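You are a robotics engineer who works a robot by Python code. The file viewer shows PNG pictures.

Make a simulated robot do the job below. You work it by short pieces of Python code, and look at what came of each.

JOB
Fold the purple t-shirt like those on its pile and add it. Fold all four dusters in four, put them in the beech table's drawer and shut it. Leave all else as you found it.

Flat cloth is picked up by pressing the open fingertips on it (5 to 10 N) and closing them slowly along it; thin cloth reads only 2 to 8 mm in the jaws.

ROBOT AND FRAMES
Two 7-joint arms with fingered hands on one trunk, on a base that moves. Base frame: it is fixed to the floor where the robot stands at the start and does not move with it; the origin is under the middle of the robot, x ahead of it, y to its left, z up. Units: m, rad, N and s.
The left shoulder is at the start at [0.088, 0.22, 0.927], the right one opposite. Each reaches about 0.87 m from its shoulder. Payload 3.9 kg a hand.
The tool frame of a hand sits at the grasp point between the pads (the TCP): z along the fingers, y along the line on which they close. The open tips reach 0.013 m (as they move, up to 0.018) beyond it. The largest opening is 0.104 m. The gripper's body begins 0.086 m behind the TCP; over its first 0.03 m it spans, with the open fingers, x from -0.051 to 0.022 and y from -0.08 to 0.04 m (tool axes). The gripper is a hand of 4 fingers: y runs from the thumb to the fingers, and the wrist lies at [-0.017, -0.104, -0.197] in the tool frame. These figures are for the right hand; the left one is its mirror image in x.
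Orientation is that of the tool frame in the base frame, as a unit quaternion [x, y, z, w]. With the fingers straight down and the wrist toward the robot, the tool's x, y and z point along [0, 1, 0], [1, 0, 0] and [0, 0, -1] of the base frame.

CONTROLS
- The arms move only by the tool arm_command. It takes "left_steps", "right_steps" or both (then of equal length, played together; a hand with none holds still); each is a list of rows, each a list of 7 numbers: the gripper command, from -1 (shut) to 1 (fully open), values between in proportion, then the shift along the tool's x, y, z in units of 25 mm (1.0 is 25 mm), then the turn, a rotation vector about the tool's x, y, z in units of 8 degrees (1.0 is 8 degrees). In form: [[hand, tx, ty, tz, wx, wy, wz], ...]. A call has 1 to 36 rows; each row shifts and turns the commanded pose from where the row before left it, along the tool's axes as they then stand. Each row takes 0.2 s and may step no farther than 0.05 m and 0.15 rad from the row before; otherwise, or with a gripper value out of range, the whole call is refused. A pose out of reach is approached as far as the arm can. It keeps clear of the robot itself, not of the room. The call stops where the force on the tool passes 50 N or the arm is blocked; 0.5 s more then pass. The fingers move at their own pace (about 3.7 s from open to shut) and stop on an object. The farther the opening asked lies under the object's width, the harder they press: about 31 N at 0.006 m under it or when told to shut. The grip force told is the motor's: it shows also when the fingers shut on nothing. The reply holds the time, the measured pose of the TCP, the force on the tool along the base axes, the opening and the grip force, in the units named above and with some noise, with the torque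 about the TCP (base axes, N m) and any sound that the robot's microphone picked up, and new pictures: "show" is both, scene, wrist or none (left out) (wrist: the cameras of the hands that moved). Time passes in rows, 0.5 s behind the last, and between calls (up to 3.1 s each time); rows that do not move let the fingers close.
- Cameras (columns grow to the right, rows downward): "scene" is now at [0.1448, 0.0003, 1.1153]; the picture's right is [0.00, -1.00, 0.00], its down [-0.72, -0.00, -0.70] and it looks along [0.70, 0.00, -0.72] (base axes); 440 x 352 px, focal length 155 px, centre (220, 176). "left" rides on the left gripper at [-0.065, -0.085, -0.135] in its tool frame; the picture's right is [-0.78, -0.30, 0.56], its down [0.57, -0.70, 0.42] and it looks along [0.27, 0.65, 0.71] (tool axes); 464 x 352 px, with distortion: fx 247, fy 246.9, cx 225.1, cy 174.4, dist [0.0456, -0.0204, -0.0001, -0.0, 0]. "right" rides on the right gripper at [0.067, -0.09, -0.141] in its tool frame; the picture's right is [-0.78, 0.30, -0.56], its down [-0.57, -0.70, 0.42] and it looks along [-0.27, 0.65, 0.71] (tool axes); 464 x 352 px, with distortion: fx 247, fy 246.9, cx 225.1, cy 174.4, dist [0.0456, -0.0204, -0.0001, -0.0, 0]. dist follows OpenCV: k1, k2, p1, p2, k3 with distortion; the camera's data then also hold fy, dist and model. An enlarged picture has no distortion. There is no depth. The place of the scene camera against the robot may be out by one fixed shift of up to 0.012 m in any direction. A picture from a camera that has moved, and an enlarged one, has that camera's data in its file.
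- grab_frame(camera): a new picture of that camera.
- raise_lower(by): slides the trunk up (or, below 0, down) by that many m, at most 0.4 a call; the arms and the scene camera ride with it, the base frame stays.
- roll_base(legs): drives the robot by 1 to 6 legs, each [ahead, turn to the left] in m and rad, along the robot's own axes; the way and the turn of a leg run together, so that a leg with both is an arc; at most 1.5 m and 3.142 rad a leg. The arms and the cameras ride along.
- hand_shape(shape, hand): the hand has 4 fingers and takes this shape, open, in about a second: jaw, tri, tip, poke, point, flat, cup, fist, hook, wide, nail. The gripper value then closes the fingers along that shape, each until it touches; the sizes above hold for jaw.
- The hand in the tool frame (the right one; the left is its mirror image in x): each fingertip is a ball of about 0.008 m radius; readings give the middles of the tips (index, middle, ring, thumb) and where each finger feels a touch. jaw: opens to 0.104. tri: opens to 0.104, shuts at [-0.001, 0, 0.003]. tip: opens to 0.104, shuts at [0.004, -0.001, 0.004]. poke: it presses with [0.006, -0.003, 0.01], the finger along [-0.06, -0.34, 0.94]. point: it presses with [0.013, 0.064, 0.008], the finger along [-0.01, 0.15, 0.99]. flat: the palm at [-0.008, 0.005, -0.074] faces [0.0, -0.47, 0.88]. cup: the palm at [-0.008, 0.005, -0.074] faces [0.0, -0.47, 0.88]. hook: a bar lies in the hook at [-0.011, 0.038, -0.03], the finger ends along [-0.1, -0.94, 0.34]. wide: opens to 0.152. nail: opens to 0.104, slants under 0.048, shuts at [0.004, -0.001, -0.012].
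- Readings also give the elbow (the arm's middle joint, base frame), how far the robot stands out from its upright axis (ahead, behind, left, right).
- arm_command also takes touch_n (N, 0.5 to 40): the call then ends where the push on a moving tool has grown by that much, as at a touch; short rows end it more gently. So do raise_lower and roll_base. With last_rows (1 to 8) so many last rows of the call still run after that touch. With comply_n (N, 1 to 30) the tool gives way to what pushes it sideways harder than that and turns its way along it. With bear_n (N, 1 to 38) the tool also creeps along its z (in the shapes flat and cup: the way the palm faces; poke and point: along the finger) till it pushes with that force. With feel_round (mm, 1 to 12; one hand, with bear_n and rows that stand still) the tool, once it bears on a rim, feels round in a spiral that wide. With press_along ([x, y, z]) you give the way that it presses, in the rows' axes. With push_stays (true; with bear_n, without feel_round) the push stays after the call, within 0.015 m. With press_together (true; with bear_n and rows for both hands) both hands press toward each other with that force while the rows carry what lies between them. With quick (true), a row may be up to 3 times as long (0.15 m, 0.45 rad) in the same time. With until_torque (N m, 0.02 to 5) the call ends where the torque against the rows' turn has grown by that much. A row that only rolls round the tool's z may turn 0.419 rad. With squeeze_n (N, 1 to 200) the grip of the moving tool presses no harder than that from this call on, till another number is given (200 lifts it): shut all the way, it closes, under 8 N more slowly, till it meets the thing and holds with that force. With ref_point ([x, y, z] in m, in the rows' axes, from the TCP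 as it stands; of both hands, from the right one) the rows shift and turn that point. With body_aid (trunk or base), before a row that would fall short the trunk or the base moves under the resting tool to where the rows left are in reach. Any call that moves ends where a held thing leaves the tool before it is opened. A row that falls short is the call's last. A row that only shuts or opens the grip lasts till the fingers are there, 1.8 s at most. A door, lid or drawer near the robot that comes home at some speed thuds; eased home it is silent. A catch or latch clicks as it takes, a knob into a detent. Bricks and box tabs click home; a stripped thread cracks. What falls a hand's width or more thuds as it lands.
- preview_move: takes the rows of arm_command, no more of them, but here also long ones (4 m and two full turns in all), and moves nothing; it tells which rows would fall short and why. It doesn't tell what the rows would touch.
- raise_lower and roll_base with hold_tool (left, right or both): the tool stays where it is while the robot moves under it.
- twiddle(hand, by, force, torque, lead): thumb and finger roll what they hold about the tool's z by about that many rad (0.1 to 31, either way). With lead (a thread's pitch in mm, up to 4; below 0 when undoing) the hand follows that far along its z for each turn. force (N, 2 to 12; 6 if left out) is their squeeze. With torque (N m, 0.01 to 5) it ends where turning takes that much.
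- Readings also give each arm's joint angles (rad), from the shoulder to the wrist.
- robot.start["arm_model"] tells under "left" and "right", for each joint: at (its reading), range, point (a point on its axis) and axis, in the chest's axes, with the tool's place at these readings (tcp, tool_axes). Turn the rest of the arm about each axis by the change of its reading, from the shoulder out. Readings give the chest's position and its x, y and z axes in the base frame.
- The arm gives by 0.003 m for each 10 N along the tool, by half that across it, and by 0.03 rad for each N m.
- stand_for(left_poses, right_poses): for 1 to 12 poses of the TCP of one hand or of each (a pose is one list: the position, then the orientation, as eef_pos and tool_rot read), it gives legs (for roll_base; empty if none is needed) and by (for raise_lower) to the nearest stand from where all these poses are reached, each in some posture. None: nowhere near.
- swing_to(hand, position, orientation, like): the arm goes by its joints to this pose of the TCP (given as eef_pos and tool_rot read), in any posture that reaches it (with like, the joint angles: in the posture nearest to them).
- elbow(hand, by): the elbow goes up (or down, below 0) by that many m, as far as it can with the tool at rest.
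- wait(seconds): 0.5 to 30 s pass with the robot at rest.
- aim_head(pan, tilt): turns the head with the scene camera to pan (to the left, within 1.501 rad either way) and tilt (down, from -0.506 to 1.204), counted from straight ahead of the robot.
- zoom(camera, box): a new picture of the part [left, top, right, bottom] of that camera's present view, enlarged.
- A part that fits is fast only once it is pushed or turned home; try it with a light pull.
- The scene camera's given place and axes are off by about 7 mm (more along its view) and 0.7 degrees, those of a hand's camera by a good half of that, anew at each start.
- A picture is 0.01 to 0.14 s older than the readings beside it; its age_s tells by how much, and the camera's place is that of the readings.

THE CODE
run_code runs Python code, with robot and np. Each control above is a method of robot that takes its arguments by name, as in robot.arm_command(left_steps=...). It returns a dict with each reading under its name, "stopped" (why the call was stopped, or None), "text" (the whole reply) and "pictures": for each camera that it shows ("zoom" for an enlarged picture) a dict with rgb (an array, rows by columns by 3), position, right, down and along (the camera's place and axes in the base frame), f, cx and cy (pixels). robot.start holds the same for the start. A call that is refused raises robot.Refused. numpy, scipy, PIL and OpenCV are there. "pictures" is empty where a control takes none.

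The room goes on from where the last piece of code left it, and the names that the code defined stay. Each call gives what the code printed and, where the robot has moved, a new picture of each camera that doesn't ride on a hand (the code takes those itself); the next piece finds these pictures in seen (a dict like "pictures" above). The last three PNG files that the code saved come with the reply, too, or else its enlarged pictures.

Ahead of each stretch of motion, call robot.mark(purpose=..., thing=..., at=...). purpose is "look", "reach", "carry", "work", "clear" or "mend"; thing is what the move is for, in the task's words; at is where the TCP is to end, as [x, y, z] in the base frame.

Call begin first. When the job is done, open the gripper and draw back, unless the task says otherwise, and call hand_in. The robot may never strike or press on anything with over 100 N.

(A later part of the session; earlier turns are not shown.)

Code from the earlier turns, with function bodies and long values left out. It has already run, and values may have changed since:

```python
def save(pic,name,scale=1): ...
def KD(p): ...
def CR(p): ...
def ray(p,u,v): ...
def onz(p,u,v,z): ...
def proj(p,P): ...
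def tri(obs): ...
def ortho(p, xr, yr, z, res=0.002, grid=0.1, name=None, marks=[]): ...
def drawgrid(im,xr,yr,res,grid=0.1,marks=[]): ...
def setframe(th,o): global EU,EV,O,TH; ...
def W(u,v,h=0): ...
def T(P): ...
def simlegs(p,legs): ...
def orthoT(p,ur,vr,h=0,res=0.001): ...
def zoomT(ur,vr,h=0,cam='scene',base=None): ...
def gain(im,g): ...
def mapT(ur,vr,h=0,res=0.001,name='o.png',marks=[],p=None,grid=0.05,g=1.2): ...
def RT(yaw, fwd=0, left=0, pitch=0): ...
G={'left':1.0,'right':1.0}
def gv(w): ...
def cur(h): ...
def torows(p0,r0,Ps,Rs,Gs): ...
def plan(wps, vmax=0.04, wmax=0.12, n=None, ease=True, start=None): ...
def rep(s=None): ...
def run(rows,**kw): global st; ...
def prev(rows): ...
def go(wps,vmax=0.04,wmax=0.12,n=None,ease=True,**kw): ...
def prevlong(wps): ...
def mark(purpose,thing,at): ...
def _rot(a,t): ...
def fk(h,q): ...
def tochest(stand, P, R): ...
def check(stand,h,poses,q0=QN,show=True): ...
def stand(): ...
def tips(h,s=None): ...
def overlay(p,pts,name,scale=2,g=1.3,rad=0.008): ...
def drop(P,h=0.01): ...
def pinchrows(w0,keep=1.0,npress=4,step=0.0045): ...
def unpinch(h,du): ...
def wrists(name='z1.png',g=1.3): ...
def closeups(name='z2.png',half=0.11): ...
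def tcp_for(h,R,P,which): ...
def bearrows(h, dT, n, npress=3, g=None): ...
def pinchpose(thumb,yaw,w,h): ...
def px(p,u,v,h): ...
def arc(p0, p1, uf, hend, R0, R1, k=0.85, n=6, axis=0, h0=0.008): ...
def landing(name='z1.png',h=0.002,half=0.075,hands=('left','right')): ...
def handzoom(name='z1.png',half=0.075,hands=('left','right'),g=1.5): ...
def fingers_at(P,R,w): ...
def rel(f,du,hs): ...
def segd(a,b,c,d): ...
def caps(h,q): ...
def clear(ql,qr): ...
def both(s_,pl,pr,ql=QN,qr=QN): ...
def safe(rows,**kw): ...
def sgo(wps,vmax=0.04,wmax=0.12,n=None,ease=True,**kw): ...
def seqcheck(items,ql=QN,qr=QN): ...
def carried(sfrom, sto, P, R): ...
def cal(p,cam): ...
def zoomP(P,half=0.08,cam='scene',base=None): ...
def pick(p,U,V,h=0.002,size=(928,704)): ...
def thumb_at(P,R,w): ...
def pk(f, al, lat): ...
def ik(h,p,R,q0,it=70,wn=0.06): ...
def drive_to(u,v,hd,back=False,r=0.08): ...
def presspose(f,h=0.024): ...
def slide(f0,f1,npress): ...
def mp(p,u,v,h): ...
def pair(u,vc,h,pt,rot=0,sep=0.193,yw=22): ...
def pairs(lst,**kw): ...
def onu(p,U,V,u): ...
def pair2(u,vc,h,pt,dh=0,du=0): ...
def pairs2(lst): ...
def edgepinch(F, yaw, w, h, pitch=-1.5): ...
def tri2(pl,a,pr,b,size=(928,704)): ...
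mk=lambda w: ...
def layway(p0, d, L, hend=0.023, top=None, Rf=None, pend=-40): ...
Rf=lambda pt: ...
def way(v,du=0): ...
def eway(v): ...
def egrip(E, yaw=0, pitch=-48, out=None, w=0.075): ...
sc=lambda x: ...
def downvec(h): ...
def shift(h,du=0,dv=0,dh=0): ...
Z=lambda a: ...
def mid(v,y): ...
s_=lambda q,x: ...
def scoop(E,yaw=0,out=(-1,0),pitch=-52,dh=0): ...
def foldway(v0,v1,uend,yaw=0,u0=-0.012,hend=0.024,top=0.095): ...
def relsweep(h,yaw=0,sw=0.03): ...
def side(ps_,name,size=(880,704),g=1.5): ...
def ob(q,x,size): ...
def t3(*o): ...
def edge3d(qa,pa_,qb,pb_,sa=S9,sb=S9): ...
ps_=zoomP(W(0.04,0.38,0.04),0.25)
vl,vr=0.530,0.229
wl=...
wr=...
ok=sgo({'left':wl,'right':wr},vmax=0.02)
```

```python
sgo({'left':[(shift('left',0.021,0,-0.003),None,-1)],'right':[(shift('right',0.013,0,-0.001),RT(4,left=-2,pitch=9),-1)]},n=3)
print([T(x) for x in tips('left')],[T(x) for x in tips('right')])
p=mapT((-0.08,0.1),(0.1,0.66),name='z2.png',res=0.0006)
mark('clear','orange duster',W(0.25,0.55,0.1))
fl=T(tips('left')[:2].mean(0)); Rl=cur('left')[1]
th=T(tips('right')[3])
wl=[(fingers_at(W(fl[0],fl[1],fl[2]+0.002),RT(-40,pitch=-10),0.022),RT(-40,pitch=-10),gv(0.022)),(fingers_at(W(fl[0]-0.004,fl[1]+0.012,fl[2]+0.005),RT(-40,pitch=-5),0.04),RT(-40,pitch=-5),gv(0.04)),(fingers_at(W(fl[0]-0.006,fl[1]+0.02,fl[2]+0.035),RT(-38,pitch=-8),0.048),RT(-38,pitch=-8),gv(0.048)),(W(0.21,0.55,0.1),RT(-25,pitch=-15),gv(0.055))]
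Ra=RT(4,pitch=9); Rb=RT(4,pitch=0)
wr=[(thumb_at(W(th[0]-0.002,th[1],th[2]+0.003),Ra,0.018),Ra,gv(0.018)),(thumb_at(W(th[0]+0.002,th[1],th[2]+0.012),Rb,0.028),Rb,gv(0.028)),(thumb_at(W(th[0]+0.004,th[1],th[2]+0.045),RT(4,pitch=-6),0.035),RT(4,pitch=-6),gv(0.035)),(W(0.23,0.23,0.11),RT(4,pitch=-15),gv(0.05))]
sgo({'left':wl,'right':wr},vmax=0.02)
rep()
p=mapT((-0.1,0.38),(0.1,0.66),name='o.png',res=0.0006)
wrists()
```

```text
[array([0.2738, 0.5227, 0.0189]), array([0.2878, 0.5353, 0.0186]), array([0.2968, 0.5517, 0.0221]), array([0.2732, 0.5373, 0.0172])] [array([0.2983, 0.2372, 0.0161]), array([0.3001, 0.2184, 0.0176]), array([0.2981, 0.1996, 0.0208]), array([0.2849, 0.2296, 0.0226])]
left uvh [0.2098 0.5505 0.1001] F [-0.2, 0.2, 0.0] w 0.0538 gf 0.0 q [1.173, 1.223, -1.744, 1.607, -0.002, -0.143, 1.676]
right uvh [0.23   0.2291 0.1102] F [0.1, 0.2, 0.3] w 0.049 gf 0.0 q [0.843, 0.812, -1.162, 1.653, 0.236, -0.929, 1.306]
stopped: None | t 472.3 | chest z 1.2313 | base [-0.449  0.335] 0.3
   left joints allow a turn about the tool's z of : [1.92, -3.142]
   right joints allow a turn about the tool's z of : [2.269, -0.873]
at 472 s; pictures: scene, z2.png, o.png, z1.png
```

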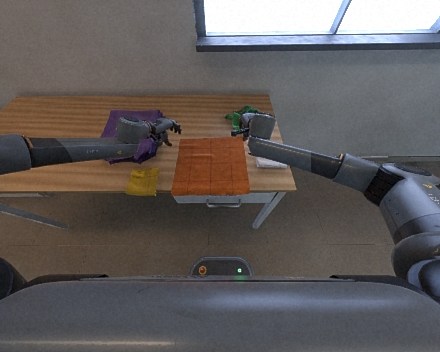

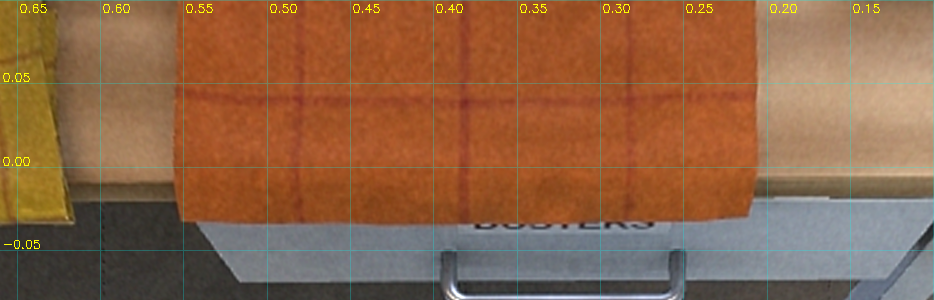

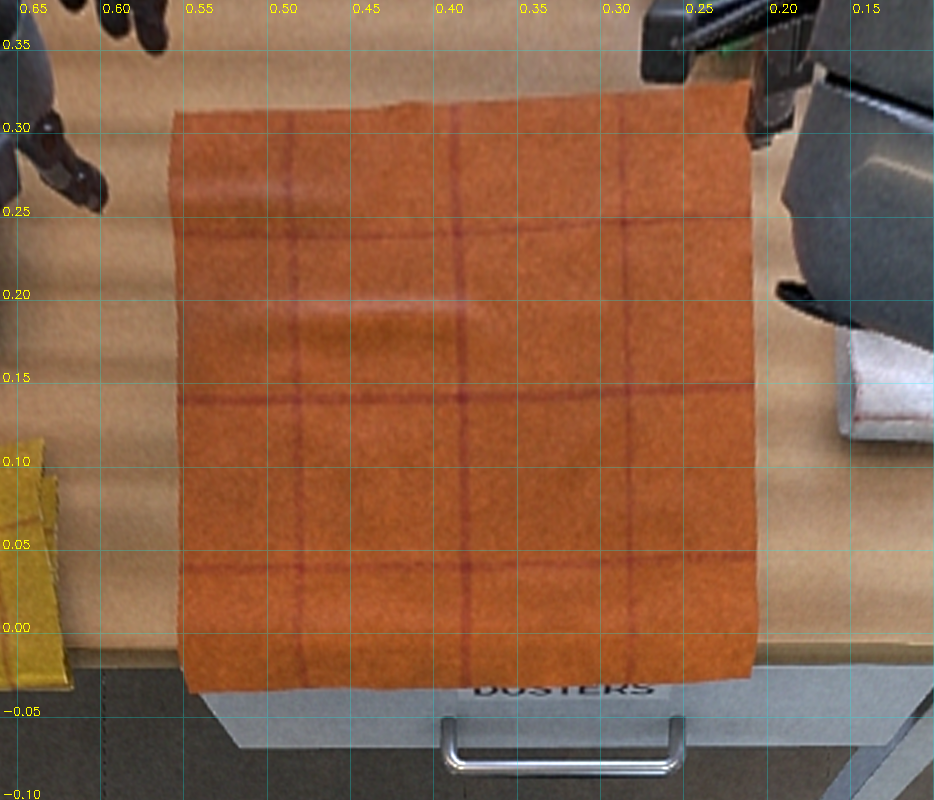

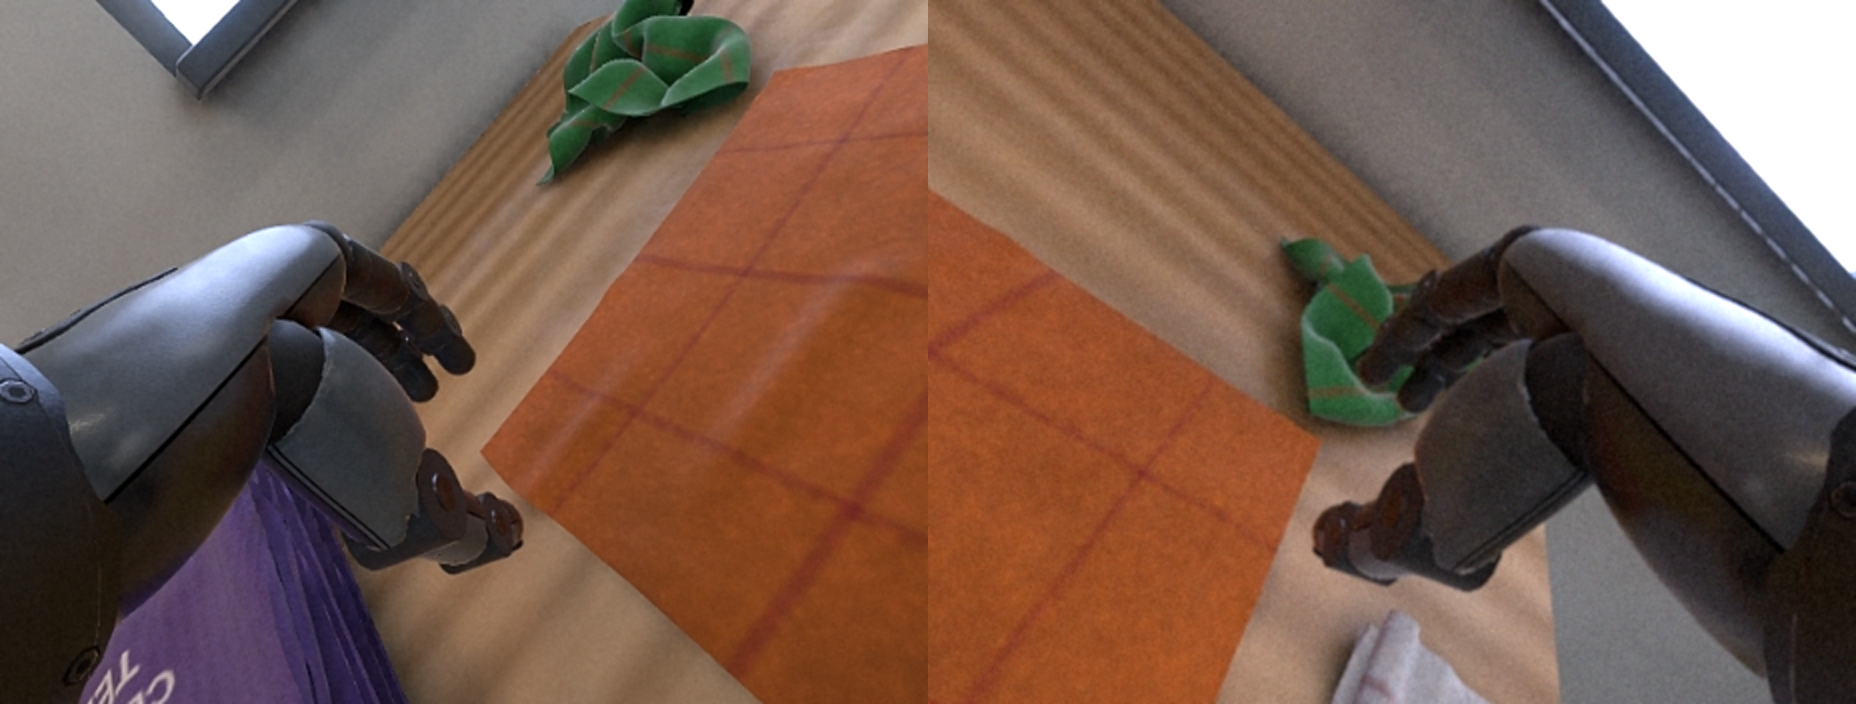

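```python
sl=scoop((-0.0105,0.526),yaw=-8); sr=scoop((-0.0105,0.236),yaw=8,dh=-0.002)
def swing(v,y,s0):
    R=RT(y,pitch=-53)
    return [(W(0.08,v,0.09),RT(y,pitch=-25),gv(0.062)),(W(-0.035,v,0.04),RT(y,pitch=-45),gv(0.064)),(thumb_at(W(-0.055,v,-0.034),R,0.063),R,gv(0.063)),s0]
rows=plan({'left':swing(0.526,-8,sl[0]),'right':swing(0.236,8,sr[0])},vmax=0.03)
mark('reach','orange duster',sl[-1][0])
safe(rows)
rep()
for h in ('left','right'): print([T(x) for x in tips(h)])
handzoom(half=0.07)
```

```text
left uvh [-0.0028  0.5227 -0.0021] F [-0.2, -0.6, 0.5] w 0.0595 gf 0.1 q [0.396, 1.045, -1.611, 1.644, -1.398, -1.318, 2.548]
right uvh [-0.0018  0.238  -0.0039] F [-0.1, -0.6, -0.2] w 0.0602 gf 0.0 q [0.202, 0.815, -1.346, 1.6, -1.513, -1.176, 2.358]
stopped: None | t 475.6 | chest z 1.2325 | base [-0.449  0.335] 0.3
   left joints allow a turn about the tool's z of : [5.585, -2.793]
   right joints allow a turn about the tool's z of : [2.269, -5.236]
[array([0.0202, 0.5091, 0.0256]), array([0.0242, 0.5297, 0.0268]), array([0.0235, 0.5528, 0.0294]), array([-0.0228,  0.5253, -0.0346])]
[array([0.0213, 0.2516, 0.025 ]), array([0.0246, 0.2306, 0.0251]), array([0.0255, 0.2086, 0.0258]), array([-0.0209,  0.2346, -0.0377])]
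at 476 s; pictures: scene, z1.png
```

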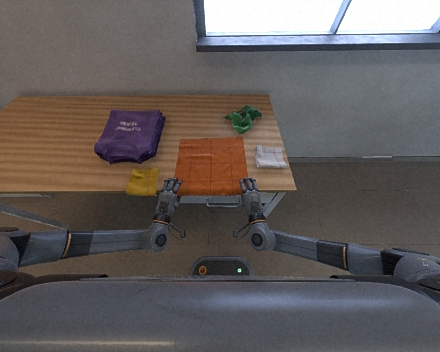

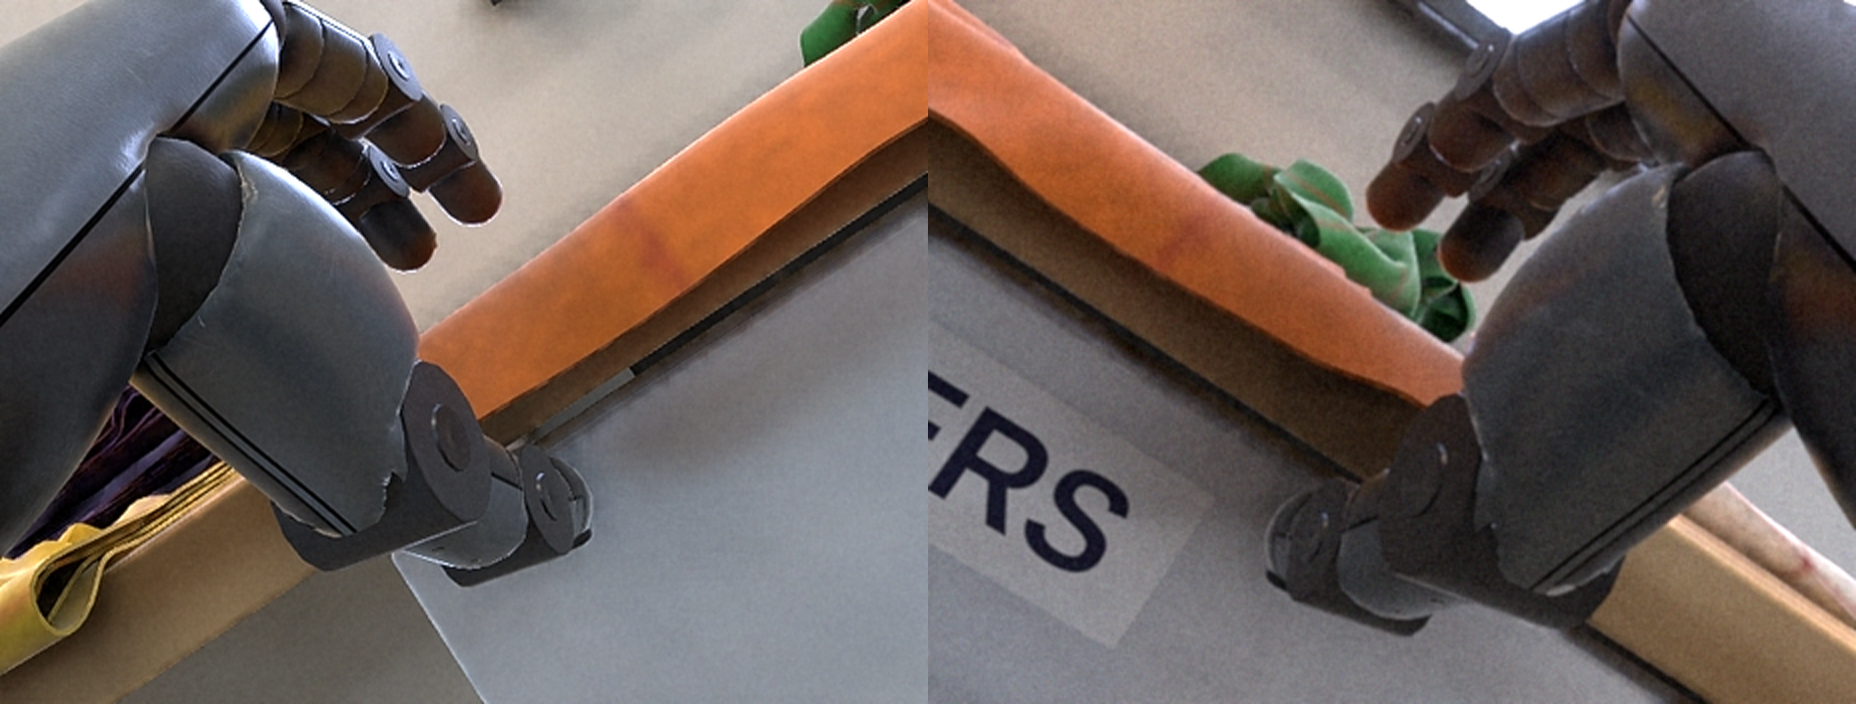

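```python
def scoop2(E,yaw=0,dh=0,pitch=-52,deep=0.002):
    res=[]
    for d,hh,ww,dp in [(0.012,-0.025,0.052,-3),(0.0135,-0.013,0.04,-2),(0.0135,-0.003,0.03,0),(0.011,0.006,0.02,1),(0.005,0.013,0.012,2),(deep,0.0145,0.0,3)]:
        R=RT(yaw,pitch=pitch+dp); res.append((thumb_at(W(E[0]-d,E[1],hh+dh),R,max(ww,0.002)),R,gv(ww)))
    return res
rows=plan({'left':scoop2((-0.0105,0.526),-8,deep=0.004),'right':scoop2((-0.0105,0.236),8,dh=-0.001)},n=14,ease=False)
for h in rows: rows[h]+=[[-1,0,0,0,0,0,0]]*2
safe(rows,squeeze_n=13)
rep()
handzoom(half=0.07)
p=mapT((-0.1,0.38),(0.1,0.66),name='o.png',res=0.0006)
```

```text
left uvh [-0.0105  0.5253  0.0227] F [-0.1, -0.5, 0.4] w 0.0 gf 13.8 q [0.422, 1.171, -1.621, 1.838, -1.3, -1.243, 2.464]
right uvh [-0.0088  0.2373  0.0212] F [-0.1, -0.3, 0.1] w 0.0 gf 13.2 q [0.171, 0.899, -1.307, 1.799, -1.365, -1.103, 2.192]
stopped: None | t 479.3 | chest z 1.2322 | base [-0.449  0.335] 0.3
   right_mean force : [-0.08, -0.23, 0.05]
   right joints allow a turn about the tool's z of : [2.443, -2.443]
   left joints allow a turn about the tool's z of : [2.618, -2.793]
   left_mean force : [-0.17, -0.44, 0.35]
at 479 s; pictures: scene, z1.png, o.png
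```

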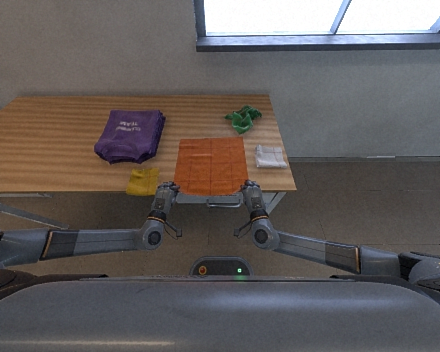

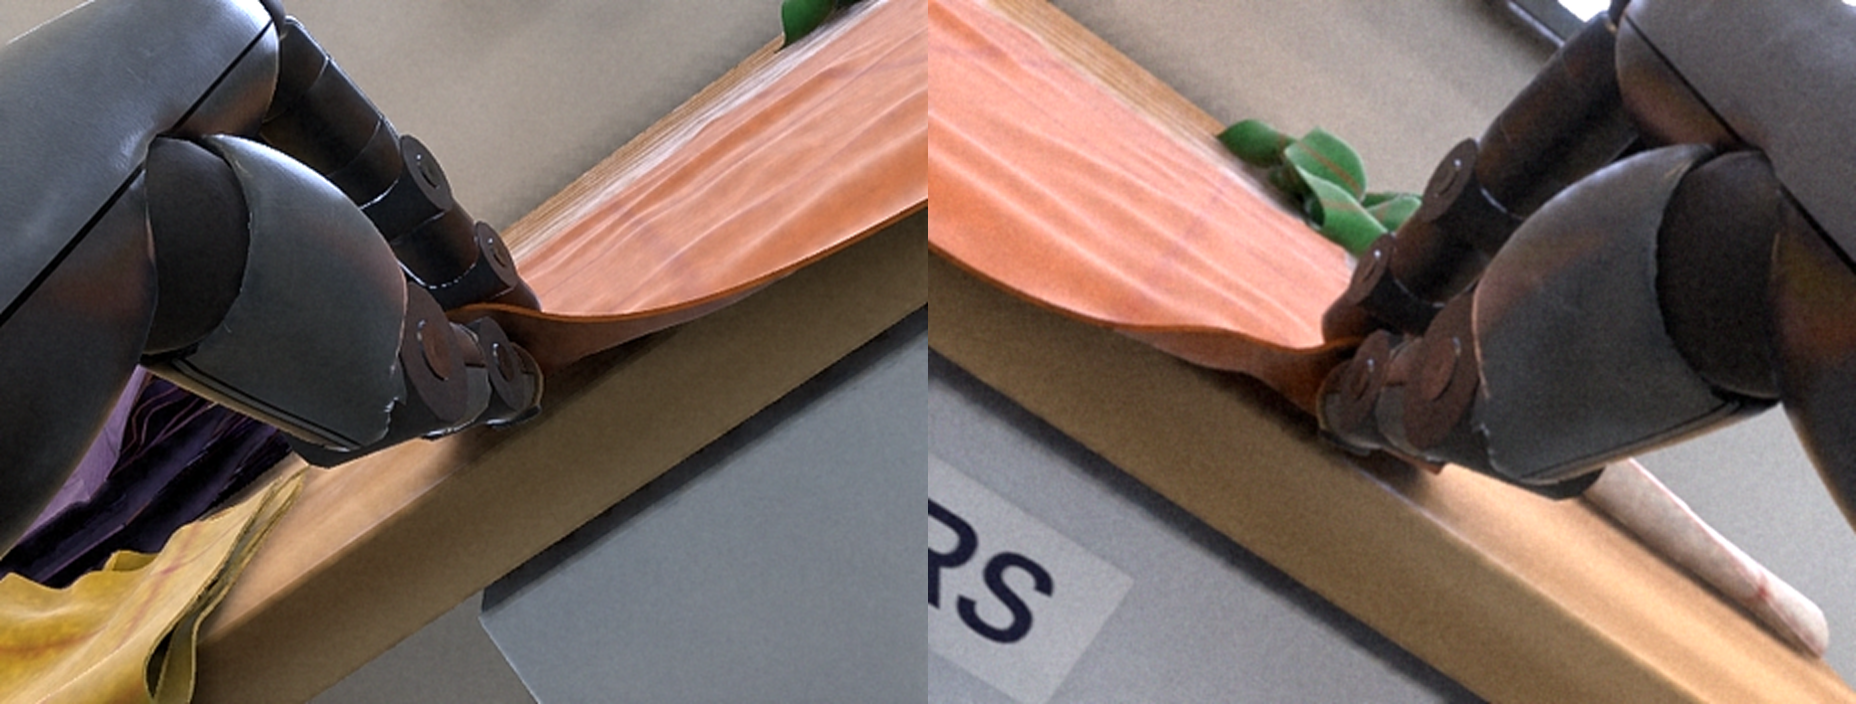

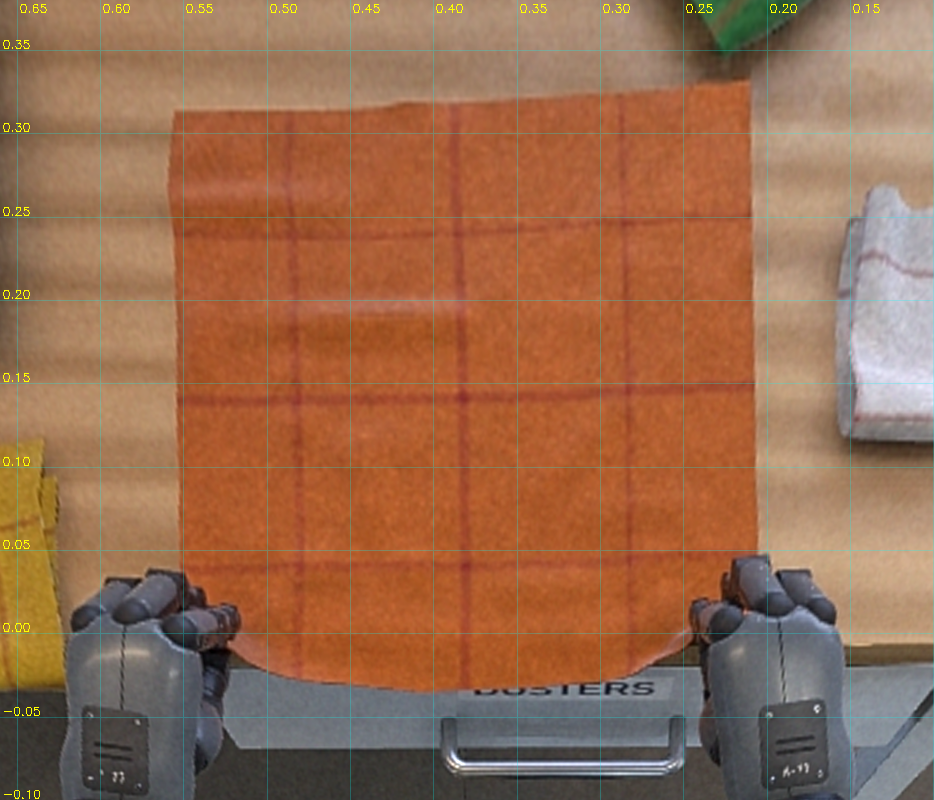

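```python
def foldway(v0,v1,uend,yaw=0,u0=-0.01,hend=0.024,pend=10):
    L=uend-u0; out=[]
    for f,hf,pt in [(0.2,0.19,-40),(0.41,0.36,-25),(0.6,0.37,-10),(0.815,0.19,min(2,pend)),(0.935,0.066,pend-3),(1.0,0,pend)]:
        out.append((W(u0+L*f,v0+(v1-v0)*f,hend+hf*L),RT(yaw*(1-f),pitch=pt),-1))
    return out
wl=foldway(0.5253,0.529,0.273,-8,pend=8); wr=foldway(0.2373,0.2415,0.295,8,hend=0.023,pend=8)
mark('work','orange duster',wl[-1][0])
sgo({'left':wl,'right':wr},vmax=0.02,squeeze_n=13)
rep()
wrists()
p=mapT((0.05,0.42),(0.1,0.66),name='o.png',res=0.0006)
```

```text
left uvh [0.2725 0.5284 0.0225] F [-0.5, 0.4, 0.2] w 0.0 gf 13.6 q [1.225, 0.682, -1.637, 1.08, 1.159, -0.695, 0.941]
right uvh [0.2945 0.2401 0.0231] F [0.0, -0.3, 0.0] w 0.0 gf 12.8 q [1.1, 0.286, -1.134, 0.693, 0.833, -0.897, 0.761]
stopped: None | t 484.5 | chest z 1.2313 | base [-0.449  0.335] 0.3
   left joints allow a turn about the tool's z of : [0.349, -0.873]
   right joints allow a turn about the tool's z of : [0.349, -0.349]
at 486 s; pictures: scene, z1.png, o.png
```

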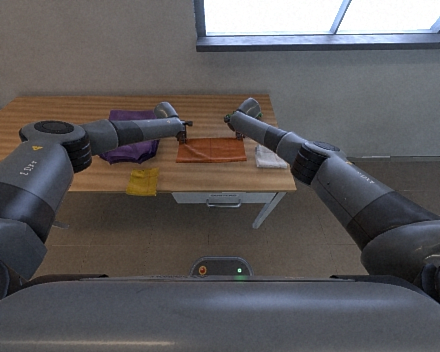

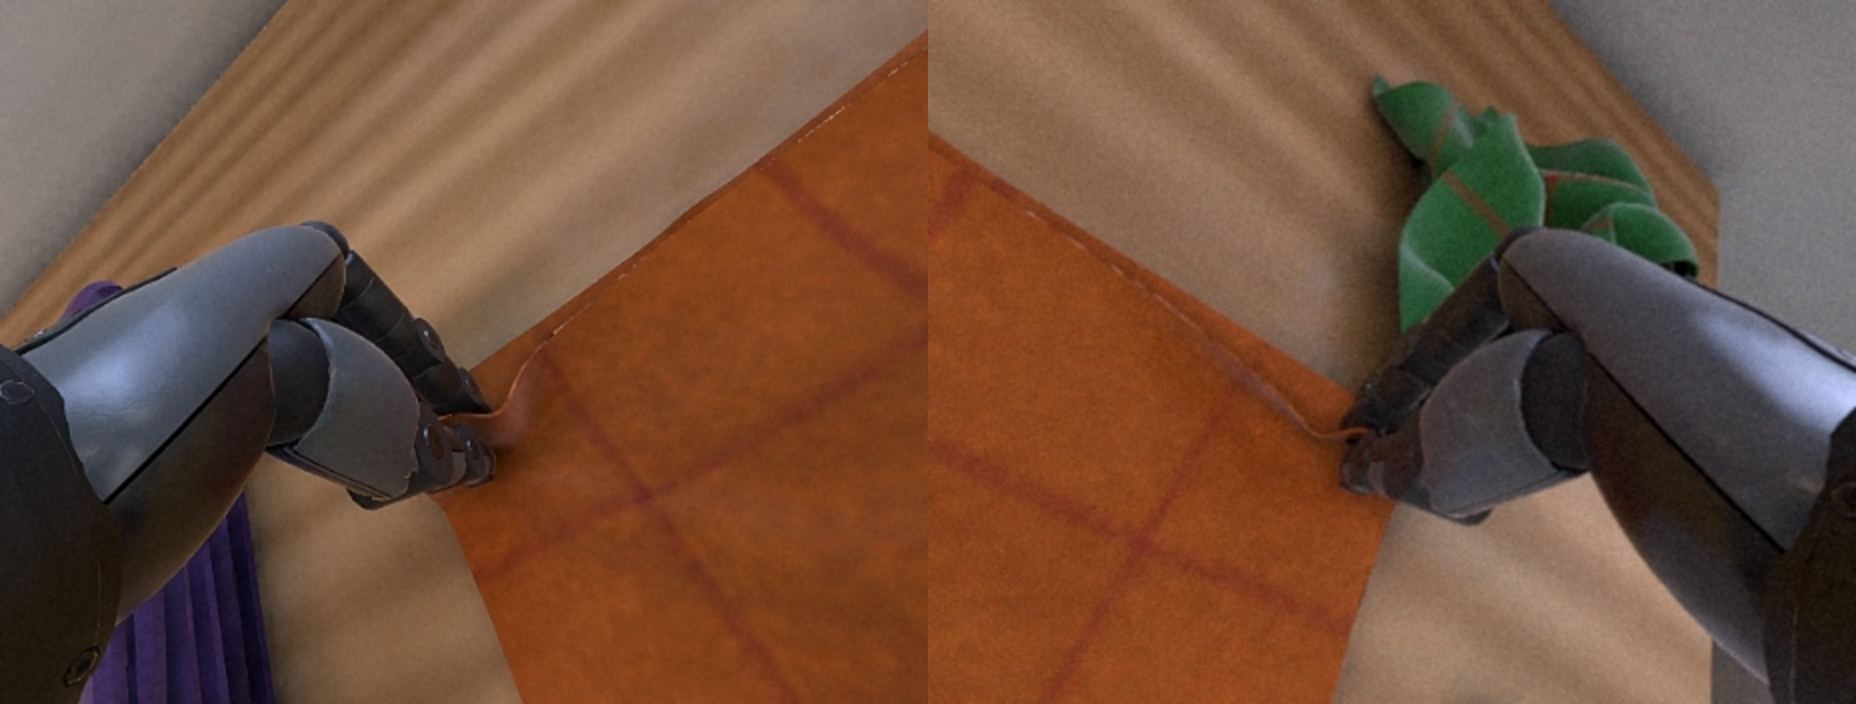

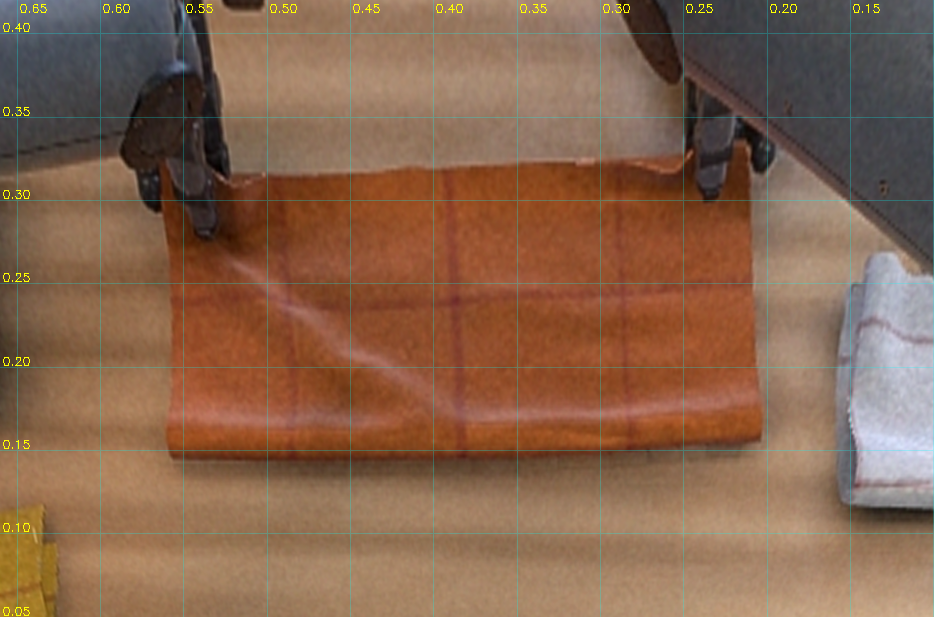

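```python
mark('clear','orange duster',W(0.3,0.53,0.08))
def relsweep(h,yaw=0,sw=0.03,wmax=0.042,p0=8):
    th=T(tips(h)[3]); Re=RT(yaw,pitch=p0); Rb=RT(yaw,pitch=-2); Rc=RT(yaw,pitch=-10)
    return [(thumb_at(W(th[0],th[1],th[2]+0.001),Re,0.014),Re,gv(0.014)),(thumb_at(W(th[0]+0.4*sw,th[1],th[2]+0.002),Rb,0.7*wmax),Rb,gv(0.7*wmax)),(thumb_at(W(th[0]+sw,th[1],th[2]+0.007),Rc,wmax),Rc,gv(wmax)),(thumb_at(W(th[0]+sw-0.012,th[1],th[2]+0.05),Rc,wmax+0.006),Rc,gv(wmax+0.006))]
wt=0.09; Pt=W(0.235,0.39,0.02)
wl=relsweep('left',sw=0.025,wmax=0.036)+[(W(0.26,0.45,0.07),RT(12,pitch=-4),gv(0.07)),(W(0.236,0.392,0.042),RT(20,pitch=-1.5),gv(wt)),(Pt,RT(20,pitch=-1.5),gv(wt))]
wr=relsweep('right',sw=0.014,wmax=0.024)+[(W(0.24,0.14,0.125),RT(5,pitch=-12),gv(0.04)),(W(0.2,0.08,0.14),RT(10,pitch=-15),gv(0.04)),(W(0.195,0.075,0.14),RT(10,pitch=-15),gv(0.04))]
sgo({'left':wl,'right':wr},vmax=0.028)
rep()
p=mapT((0.05,0.42),(0.1,0.66),name='o.png',res=0.0006)
wrists()
```

```text
left uvh [0.2347 0.3899 0.0201] F [-0.3, 0.2, 0.4] w 0.0899 gf 0.2 q [1.157, 0.454, -1.573, 1.204, 0.606, -1.103, 1.737]
right uvh [0.1959 0.0742 0.1401] F [0.0, 0.1, 0.0] w 0.0406 gf 0.0 q [0.618, 1.255, -0.96, 1.859, 0.485, -0.614, 1.033]
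stopped: None | t 489.8 | chest z 1.2329 | base [-0.449  0.335] 0.3
   left joints allow a turn about the tool's z of : [1.047, -0.698]
   right joints allow a turn about the tool's z of : [2.443, -0.349]
at 490 s; pictures: scene, o.png, z1.png
```

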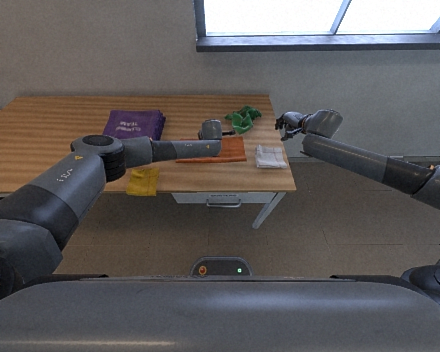

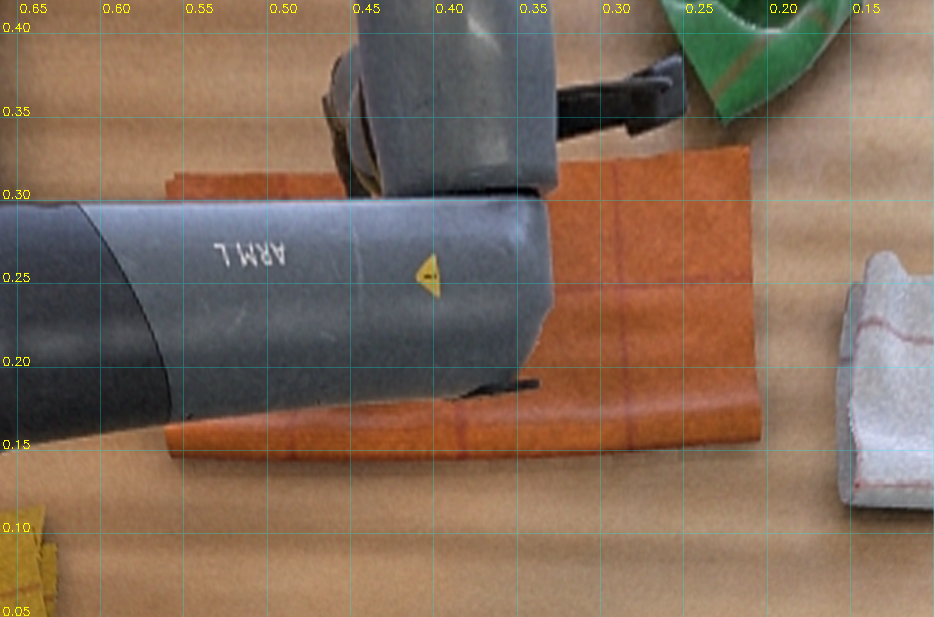

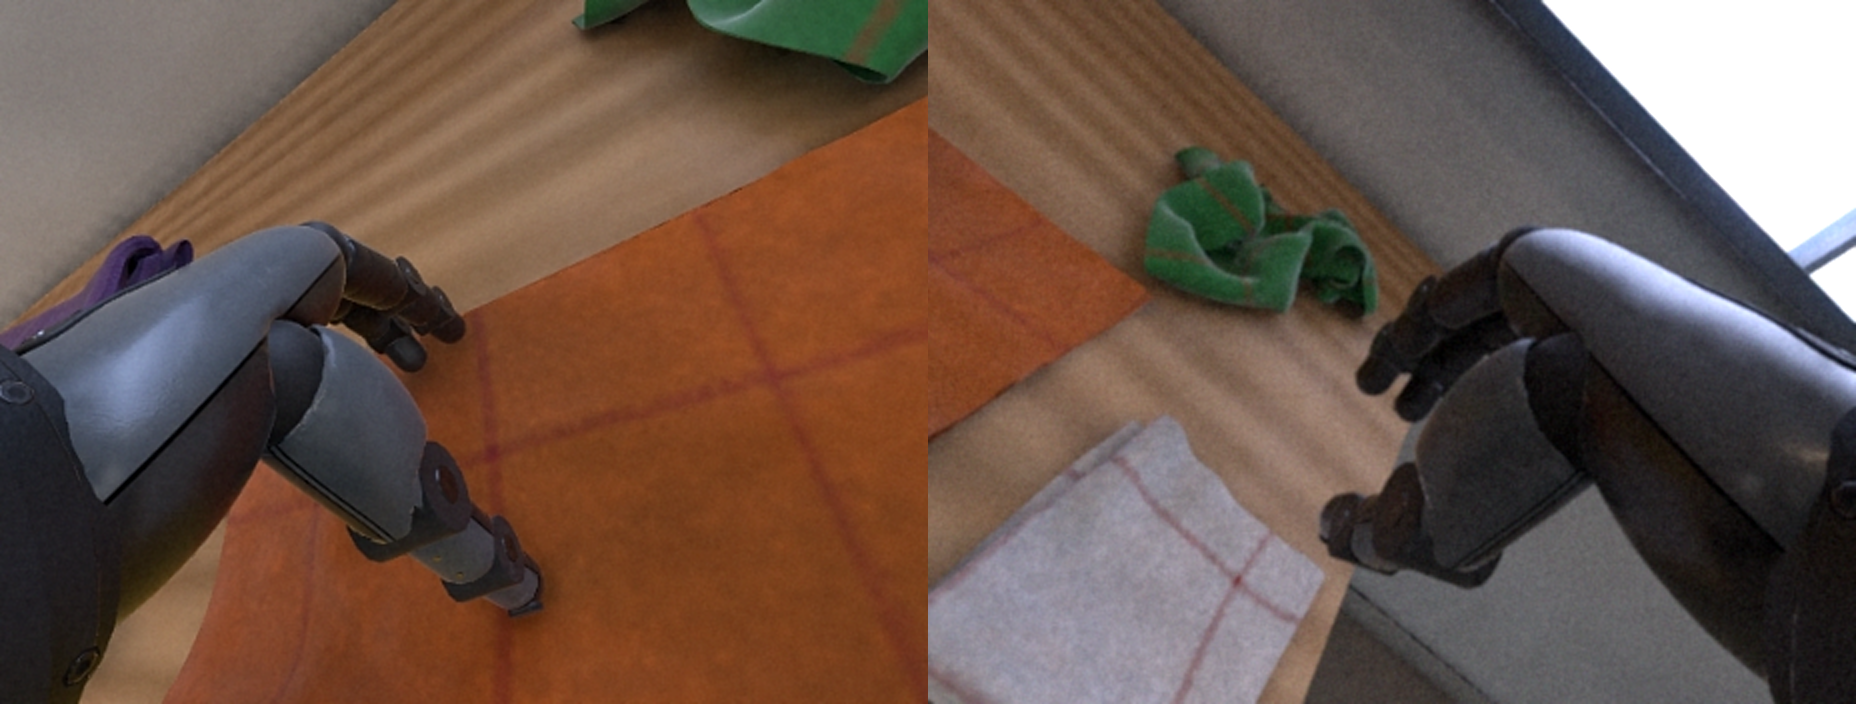

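```python
p0=T(cur('left')[0])
mark('work','orange duster',W(0.15,0.525,0.014))
rows=plan({'left':[(W(0.215,0.435,p0[2]),RT(-30,pitch=-1.5),None),(W(0.158,0.52,p0[2]),RT(-78,pitch=-1.5),None)]},vmax=0.015,wmax=0.10)
rows={'left':[[G['left'],0,0,0,0,0,0]]*4+rows['left']}
safe(rows,bear_n=4.5)
rep()
p=mapT((-0.08,0.42),(0.25,0.75),name='o.png',res=0.0006)
handzoom(half=0.16,hands=('left',),g=1.3)
```

```text
left uvh [0.1586 0.5189 0.0146] F [0.0, -1.3, 4.3] w 0.0822 gf 0.6 q [1.061, 0.918, -1.351, 1.278, 2.112, -0.801, -1.155]
right uvh [0.1956 0.0739 0.1401] F [-0.4, 0.0, -0.1] w 0.0406 gf 0.0 q [0.618, 1.253, -0.96, 1.859, 0.487, -0.616, 1.033]
stopped: None | t 495.1 | chest z 1.2329 | base [-0.449  0.335] 0.3
   left joints allow a turn about the tool's z of : [0.698, -0.349]
at 495 s; pictures: scene, o.png, z1.png
```

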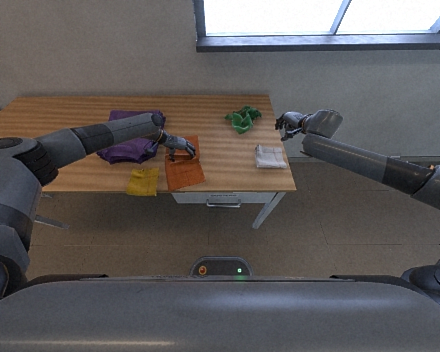

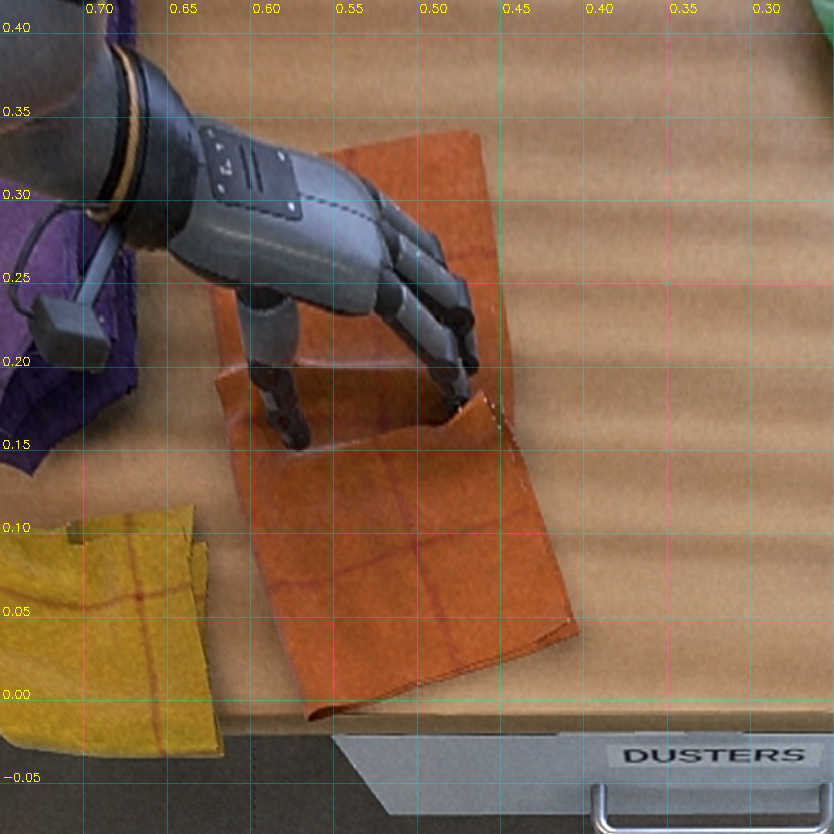

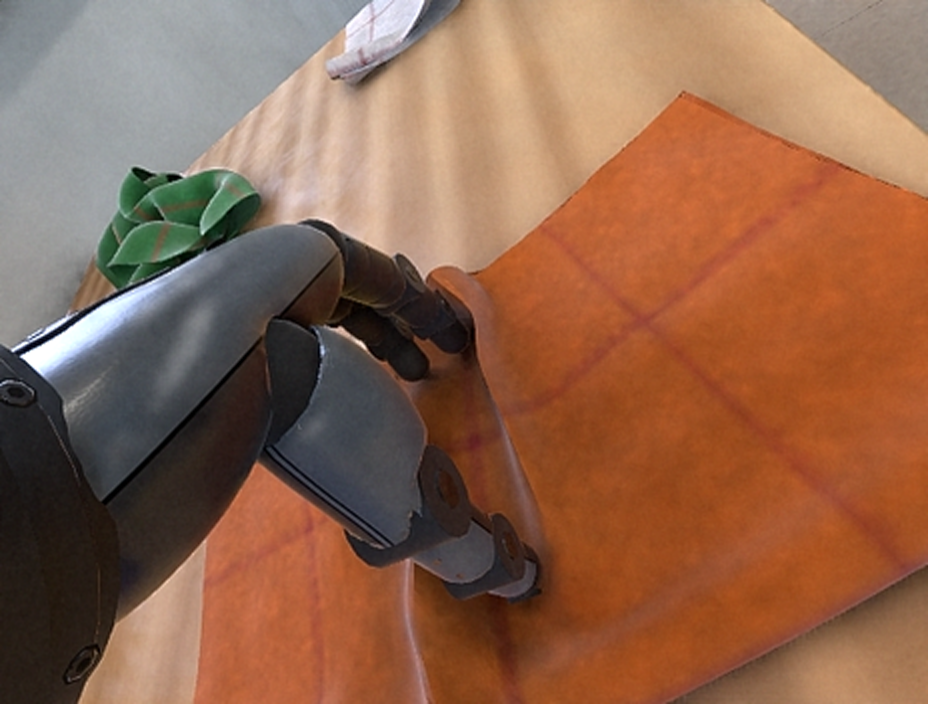

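```python
w=0.1; Rs=RT(5,pitch=-28)
Ps=fingers_at(W(0.058,0.497,0.0135),Rs,w)
mark('mend','orange duster',Ps)
ok=sgo({'left':[(shift('left',0,0,0.045),RT(-72,pitch=-4),gv(0.088)),(W(0.06,0.505,0.075),RT(-30,pitch=-16),gv(w)),(Ps+np.array([0,0,0.035]),Rs,gv(w)),(Ps,Rs,gv(w))]},vmax=0.03)
rep()
p=mapT((-0.08,0.42),(0.25,0.75),name='z2.png',res=0.0006)
if ok:
    rows=plan({'left':[(shift('left',-0.047,0.028),Z(-14)*Rs,None)]},vmax=0.01)
    rows={'left':[[G['left'],0,0,0,0,0,0]]*4+rows['left']}
    safe(rows,bear_n=4,press_along=downvec('left'))
rep()
p=mapT((-0.08,0.42),(0.25,0.75),name='o.png',res=0.0006)
handzoom(half=0.14,hands=('left',),g=1.3)
```

```text
left uvh [ 0.0044  0.4924 -0.0116] F [-0.2, -0.2, 0.2] w 0.0976 gf 0.1 q [-0.225, 0.628, -0.796, 1.881, -0.976, -0.838, 1.585]
right uvh [0.1958 0.0741 0.14  ] F [-0.5, 0.0, 0.1] w 0.0406 gf 0.1 q [0.614, 1.251, -0.956, 1.857, 0.487, -0.618, 1.03]
stopped: None | t 499.1 | chest z 1.2332 | base [-0.449   0.3349] 0.3
   left joints allow a turn about the tool's z of : [6.283, -1.396]
left uvh [-0.0407  0.5205 -0.0143] F [1.1, -0.5, 3.9] w 0.0982 gf 0.1 q [-0.374, 0.88, -0.7, 1.944, -1.175, -0.517, 1.834]
right uvh [0.1957 0.0742 0.1401] F [-0.5, 0.0, 0.1] w 0.0406 gf 0.0 q [0.614, 1.251, -0.956, 1.857, 0.487, -0.616, 1.03]
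stopped: None | t 501.8 | chest z 1.2333 | base [-0.449   0.3349] 0.3
   left joints allow a turn about the tool's z of : [2.094, -1.745]
at 502 s; pictures: scene, z2.png, o.png, z1.png
```

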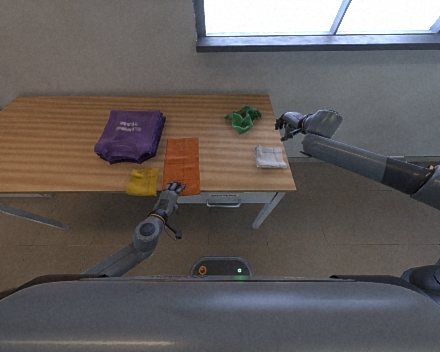

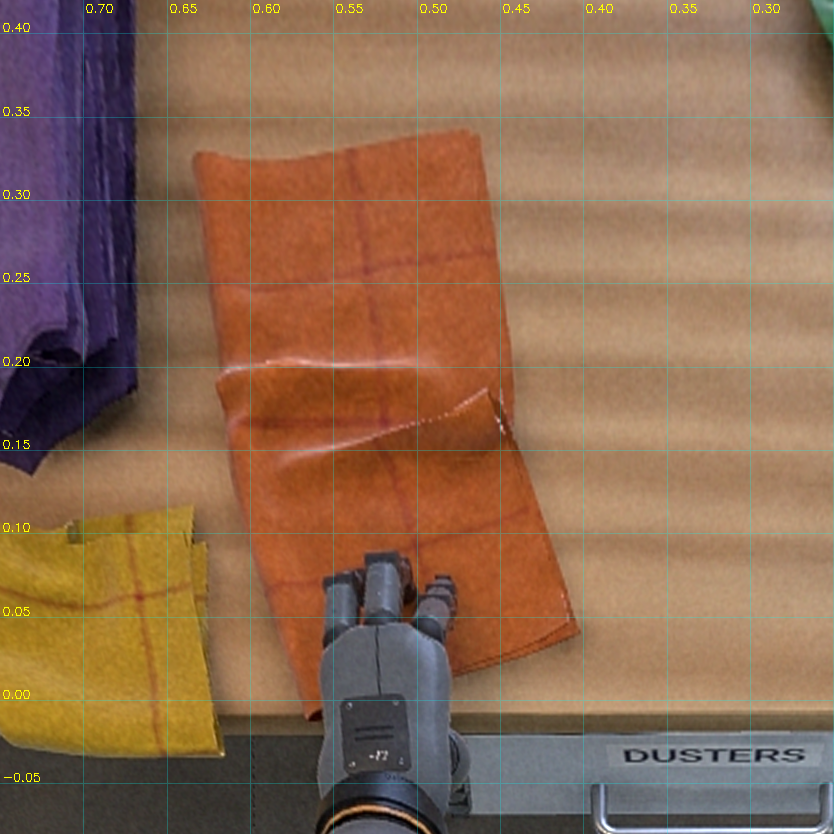

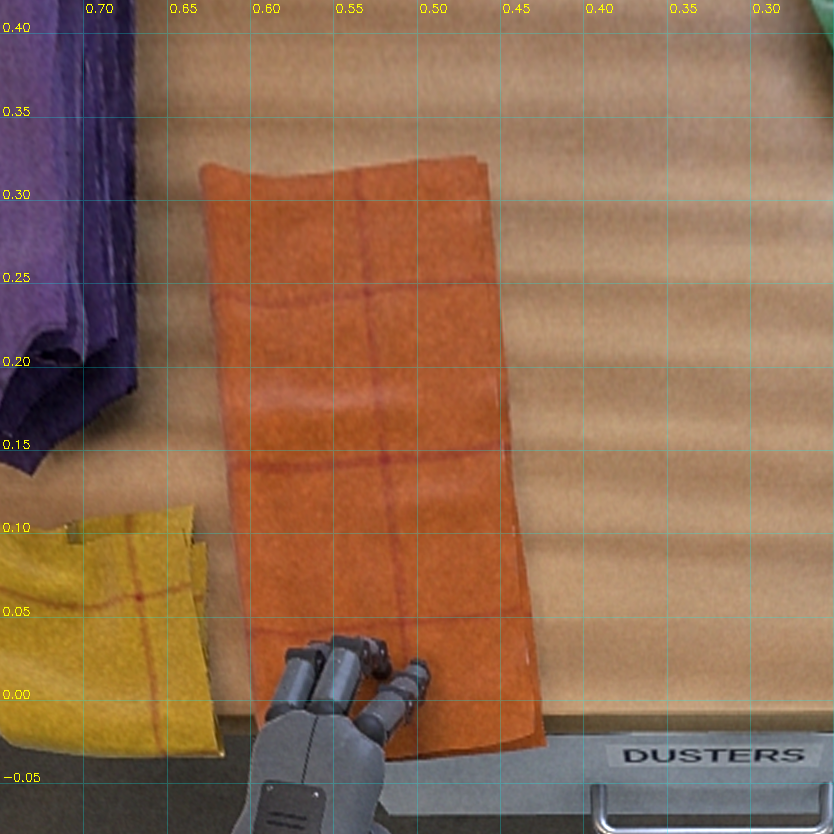

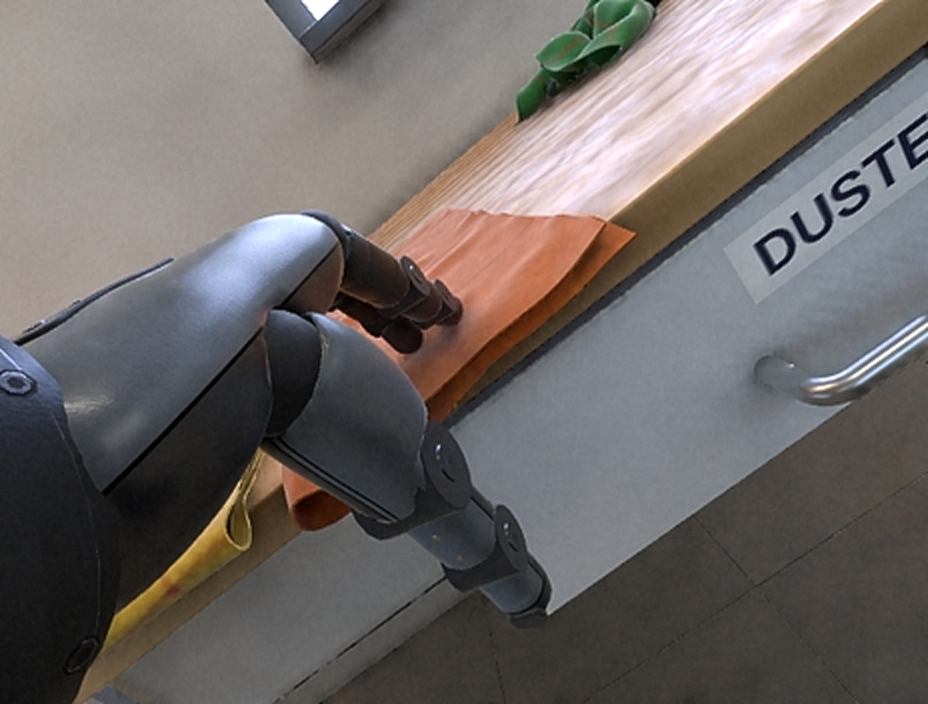

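```python
sl=scoop((-0.0105,0.513),yaw=3)
mark('reach','orange duster',sl[-1][0])
sgo({'left':[(shift('left',0,0,0.008),None,gv(0.095)),mid(0.515,-2),sl[0]]},vmax=0.015,wmax=0.09)
rep()
handzoom(half=0.08,hands=('left',))
```

```text
left uvh [-0.0041  0.5145 -0.0048] F [-0.2, -0.6, 0.3] w 0.0685 gf 0.1 q [-0.267, 0.668, -0.749, 1.625, -1.833, -0.909, 2.384]
right uvh [0.1959 0.0743 0.14  ] F [-0.3, 0.1, 0.1] w 0.0406 gf 0.1 q [0.614, 1.251, -0.956, 1.857, 0.487, -0.618, 1.03]
stopped: None | t 504.2 | chest z 1.2332 | base [-0.449   0.3349] 0.3
   left joints allow a turn about the tool's z of : [5.76, -1.745]
at 505 s; pictures: scene, z1.png
```

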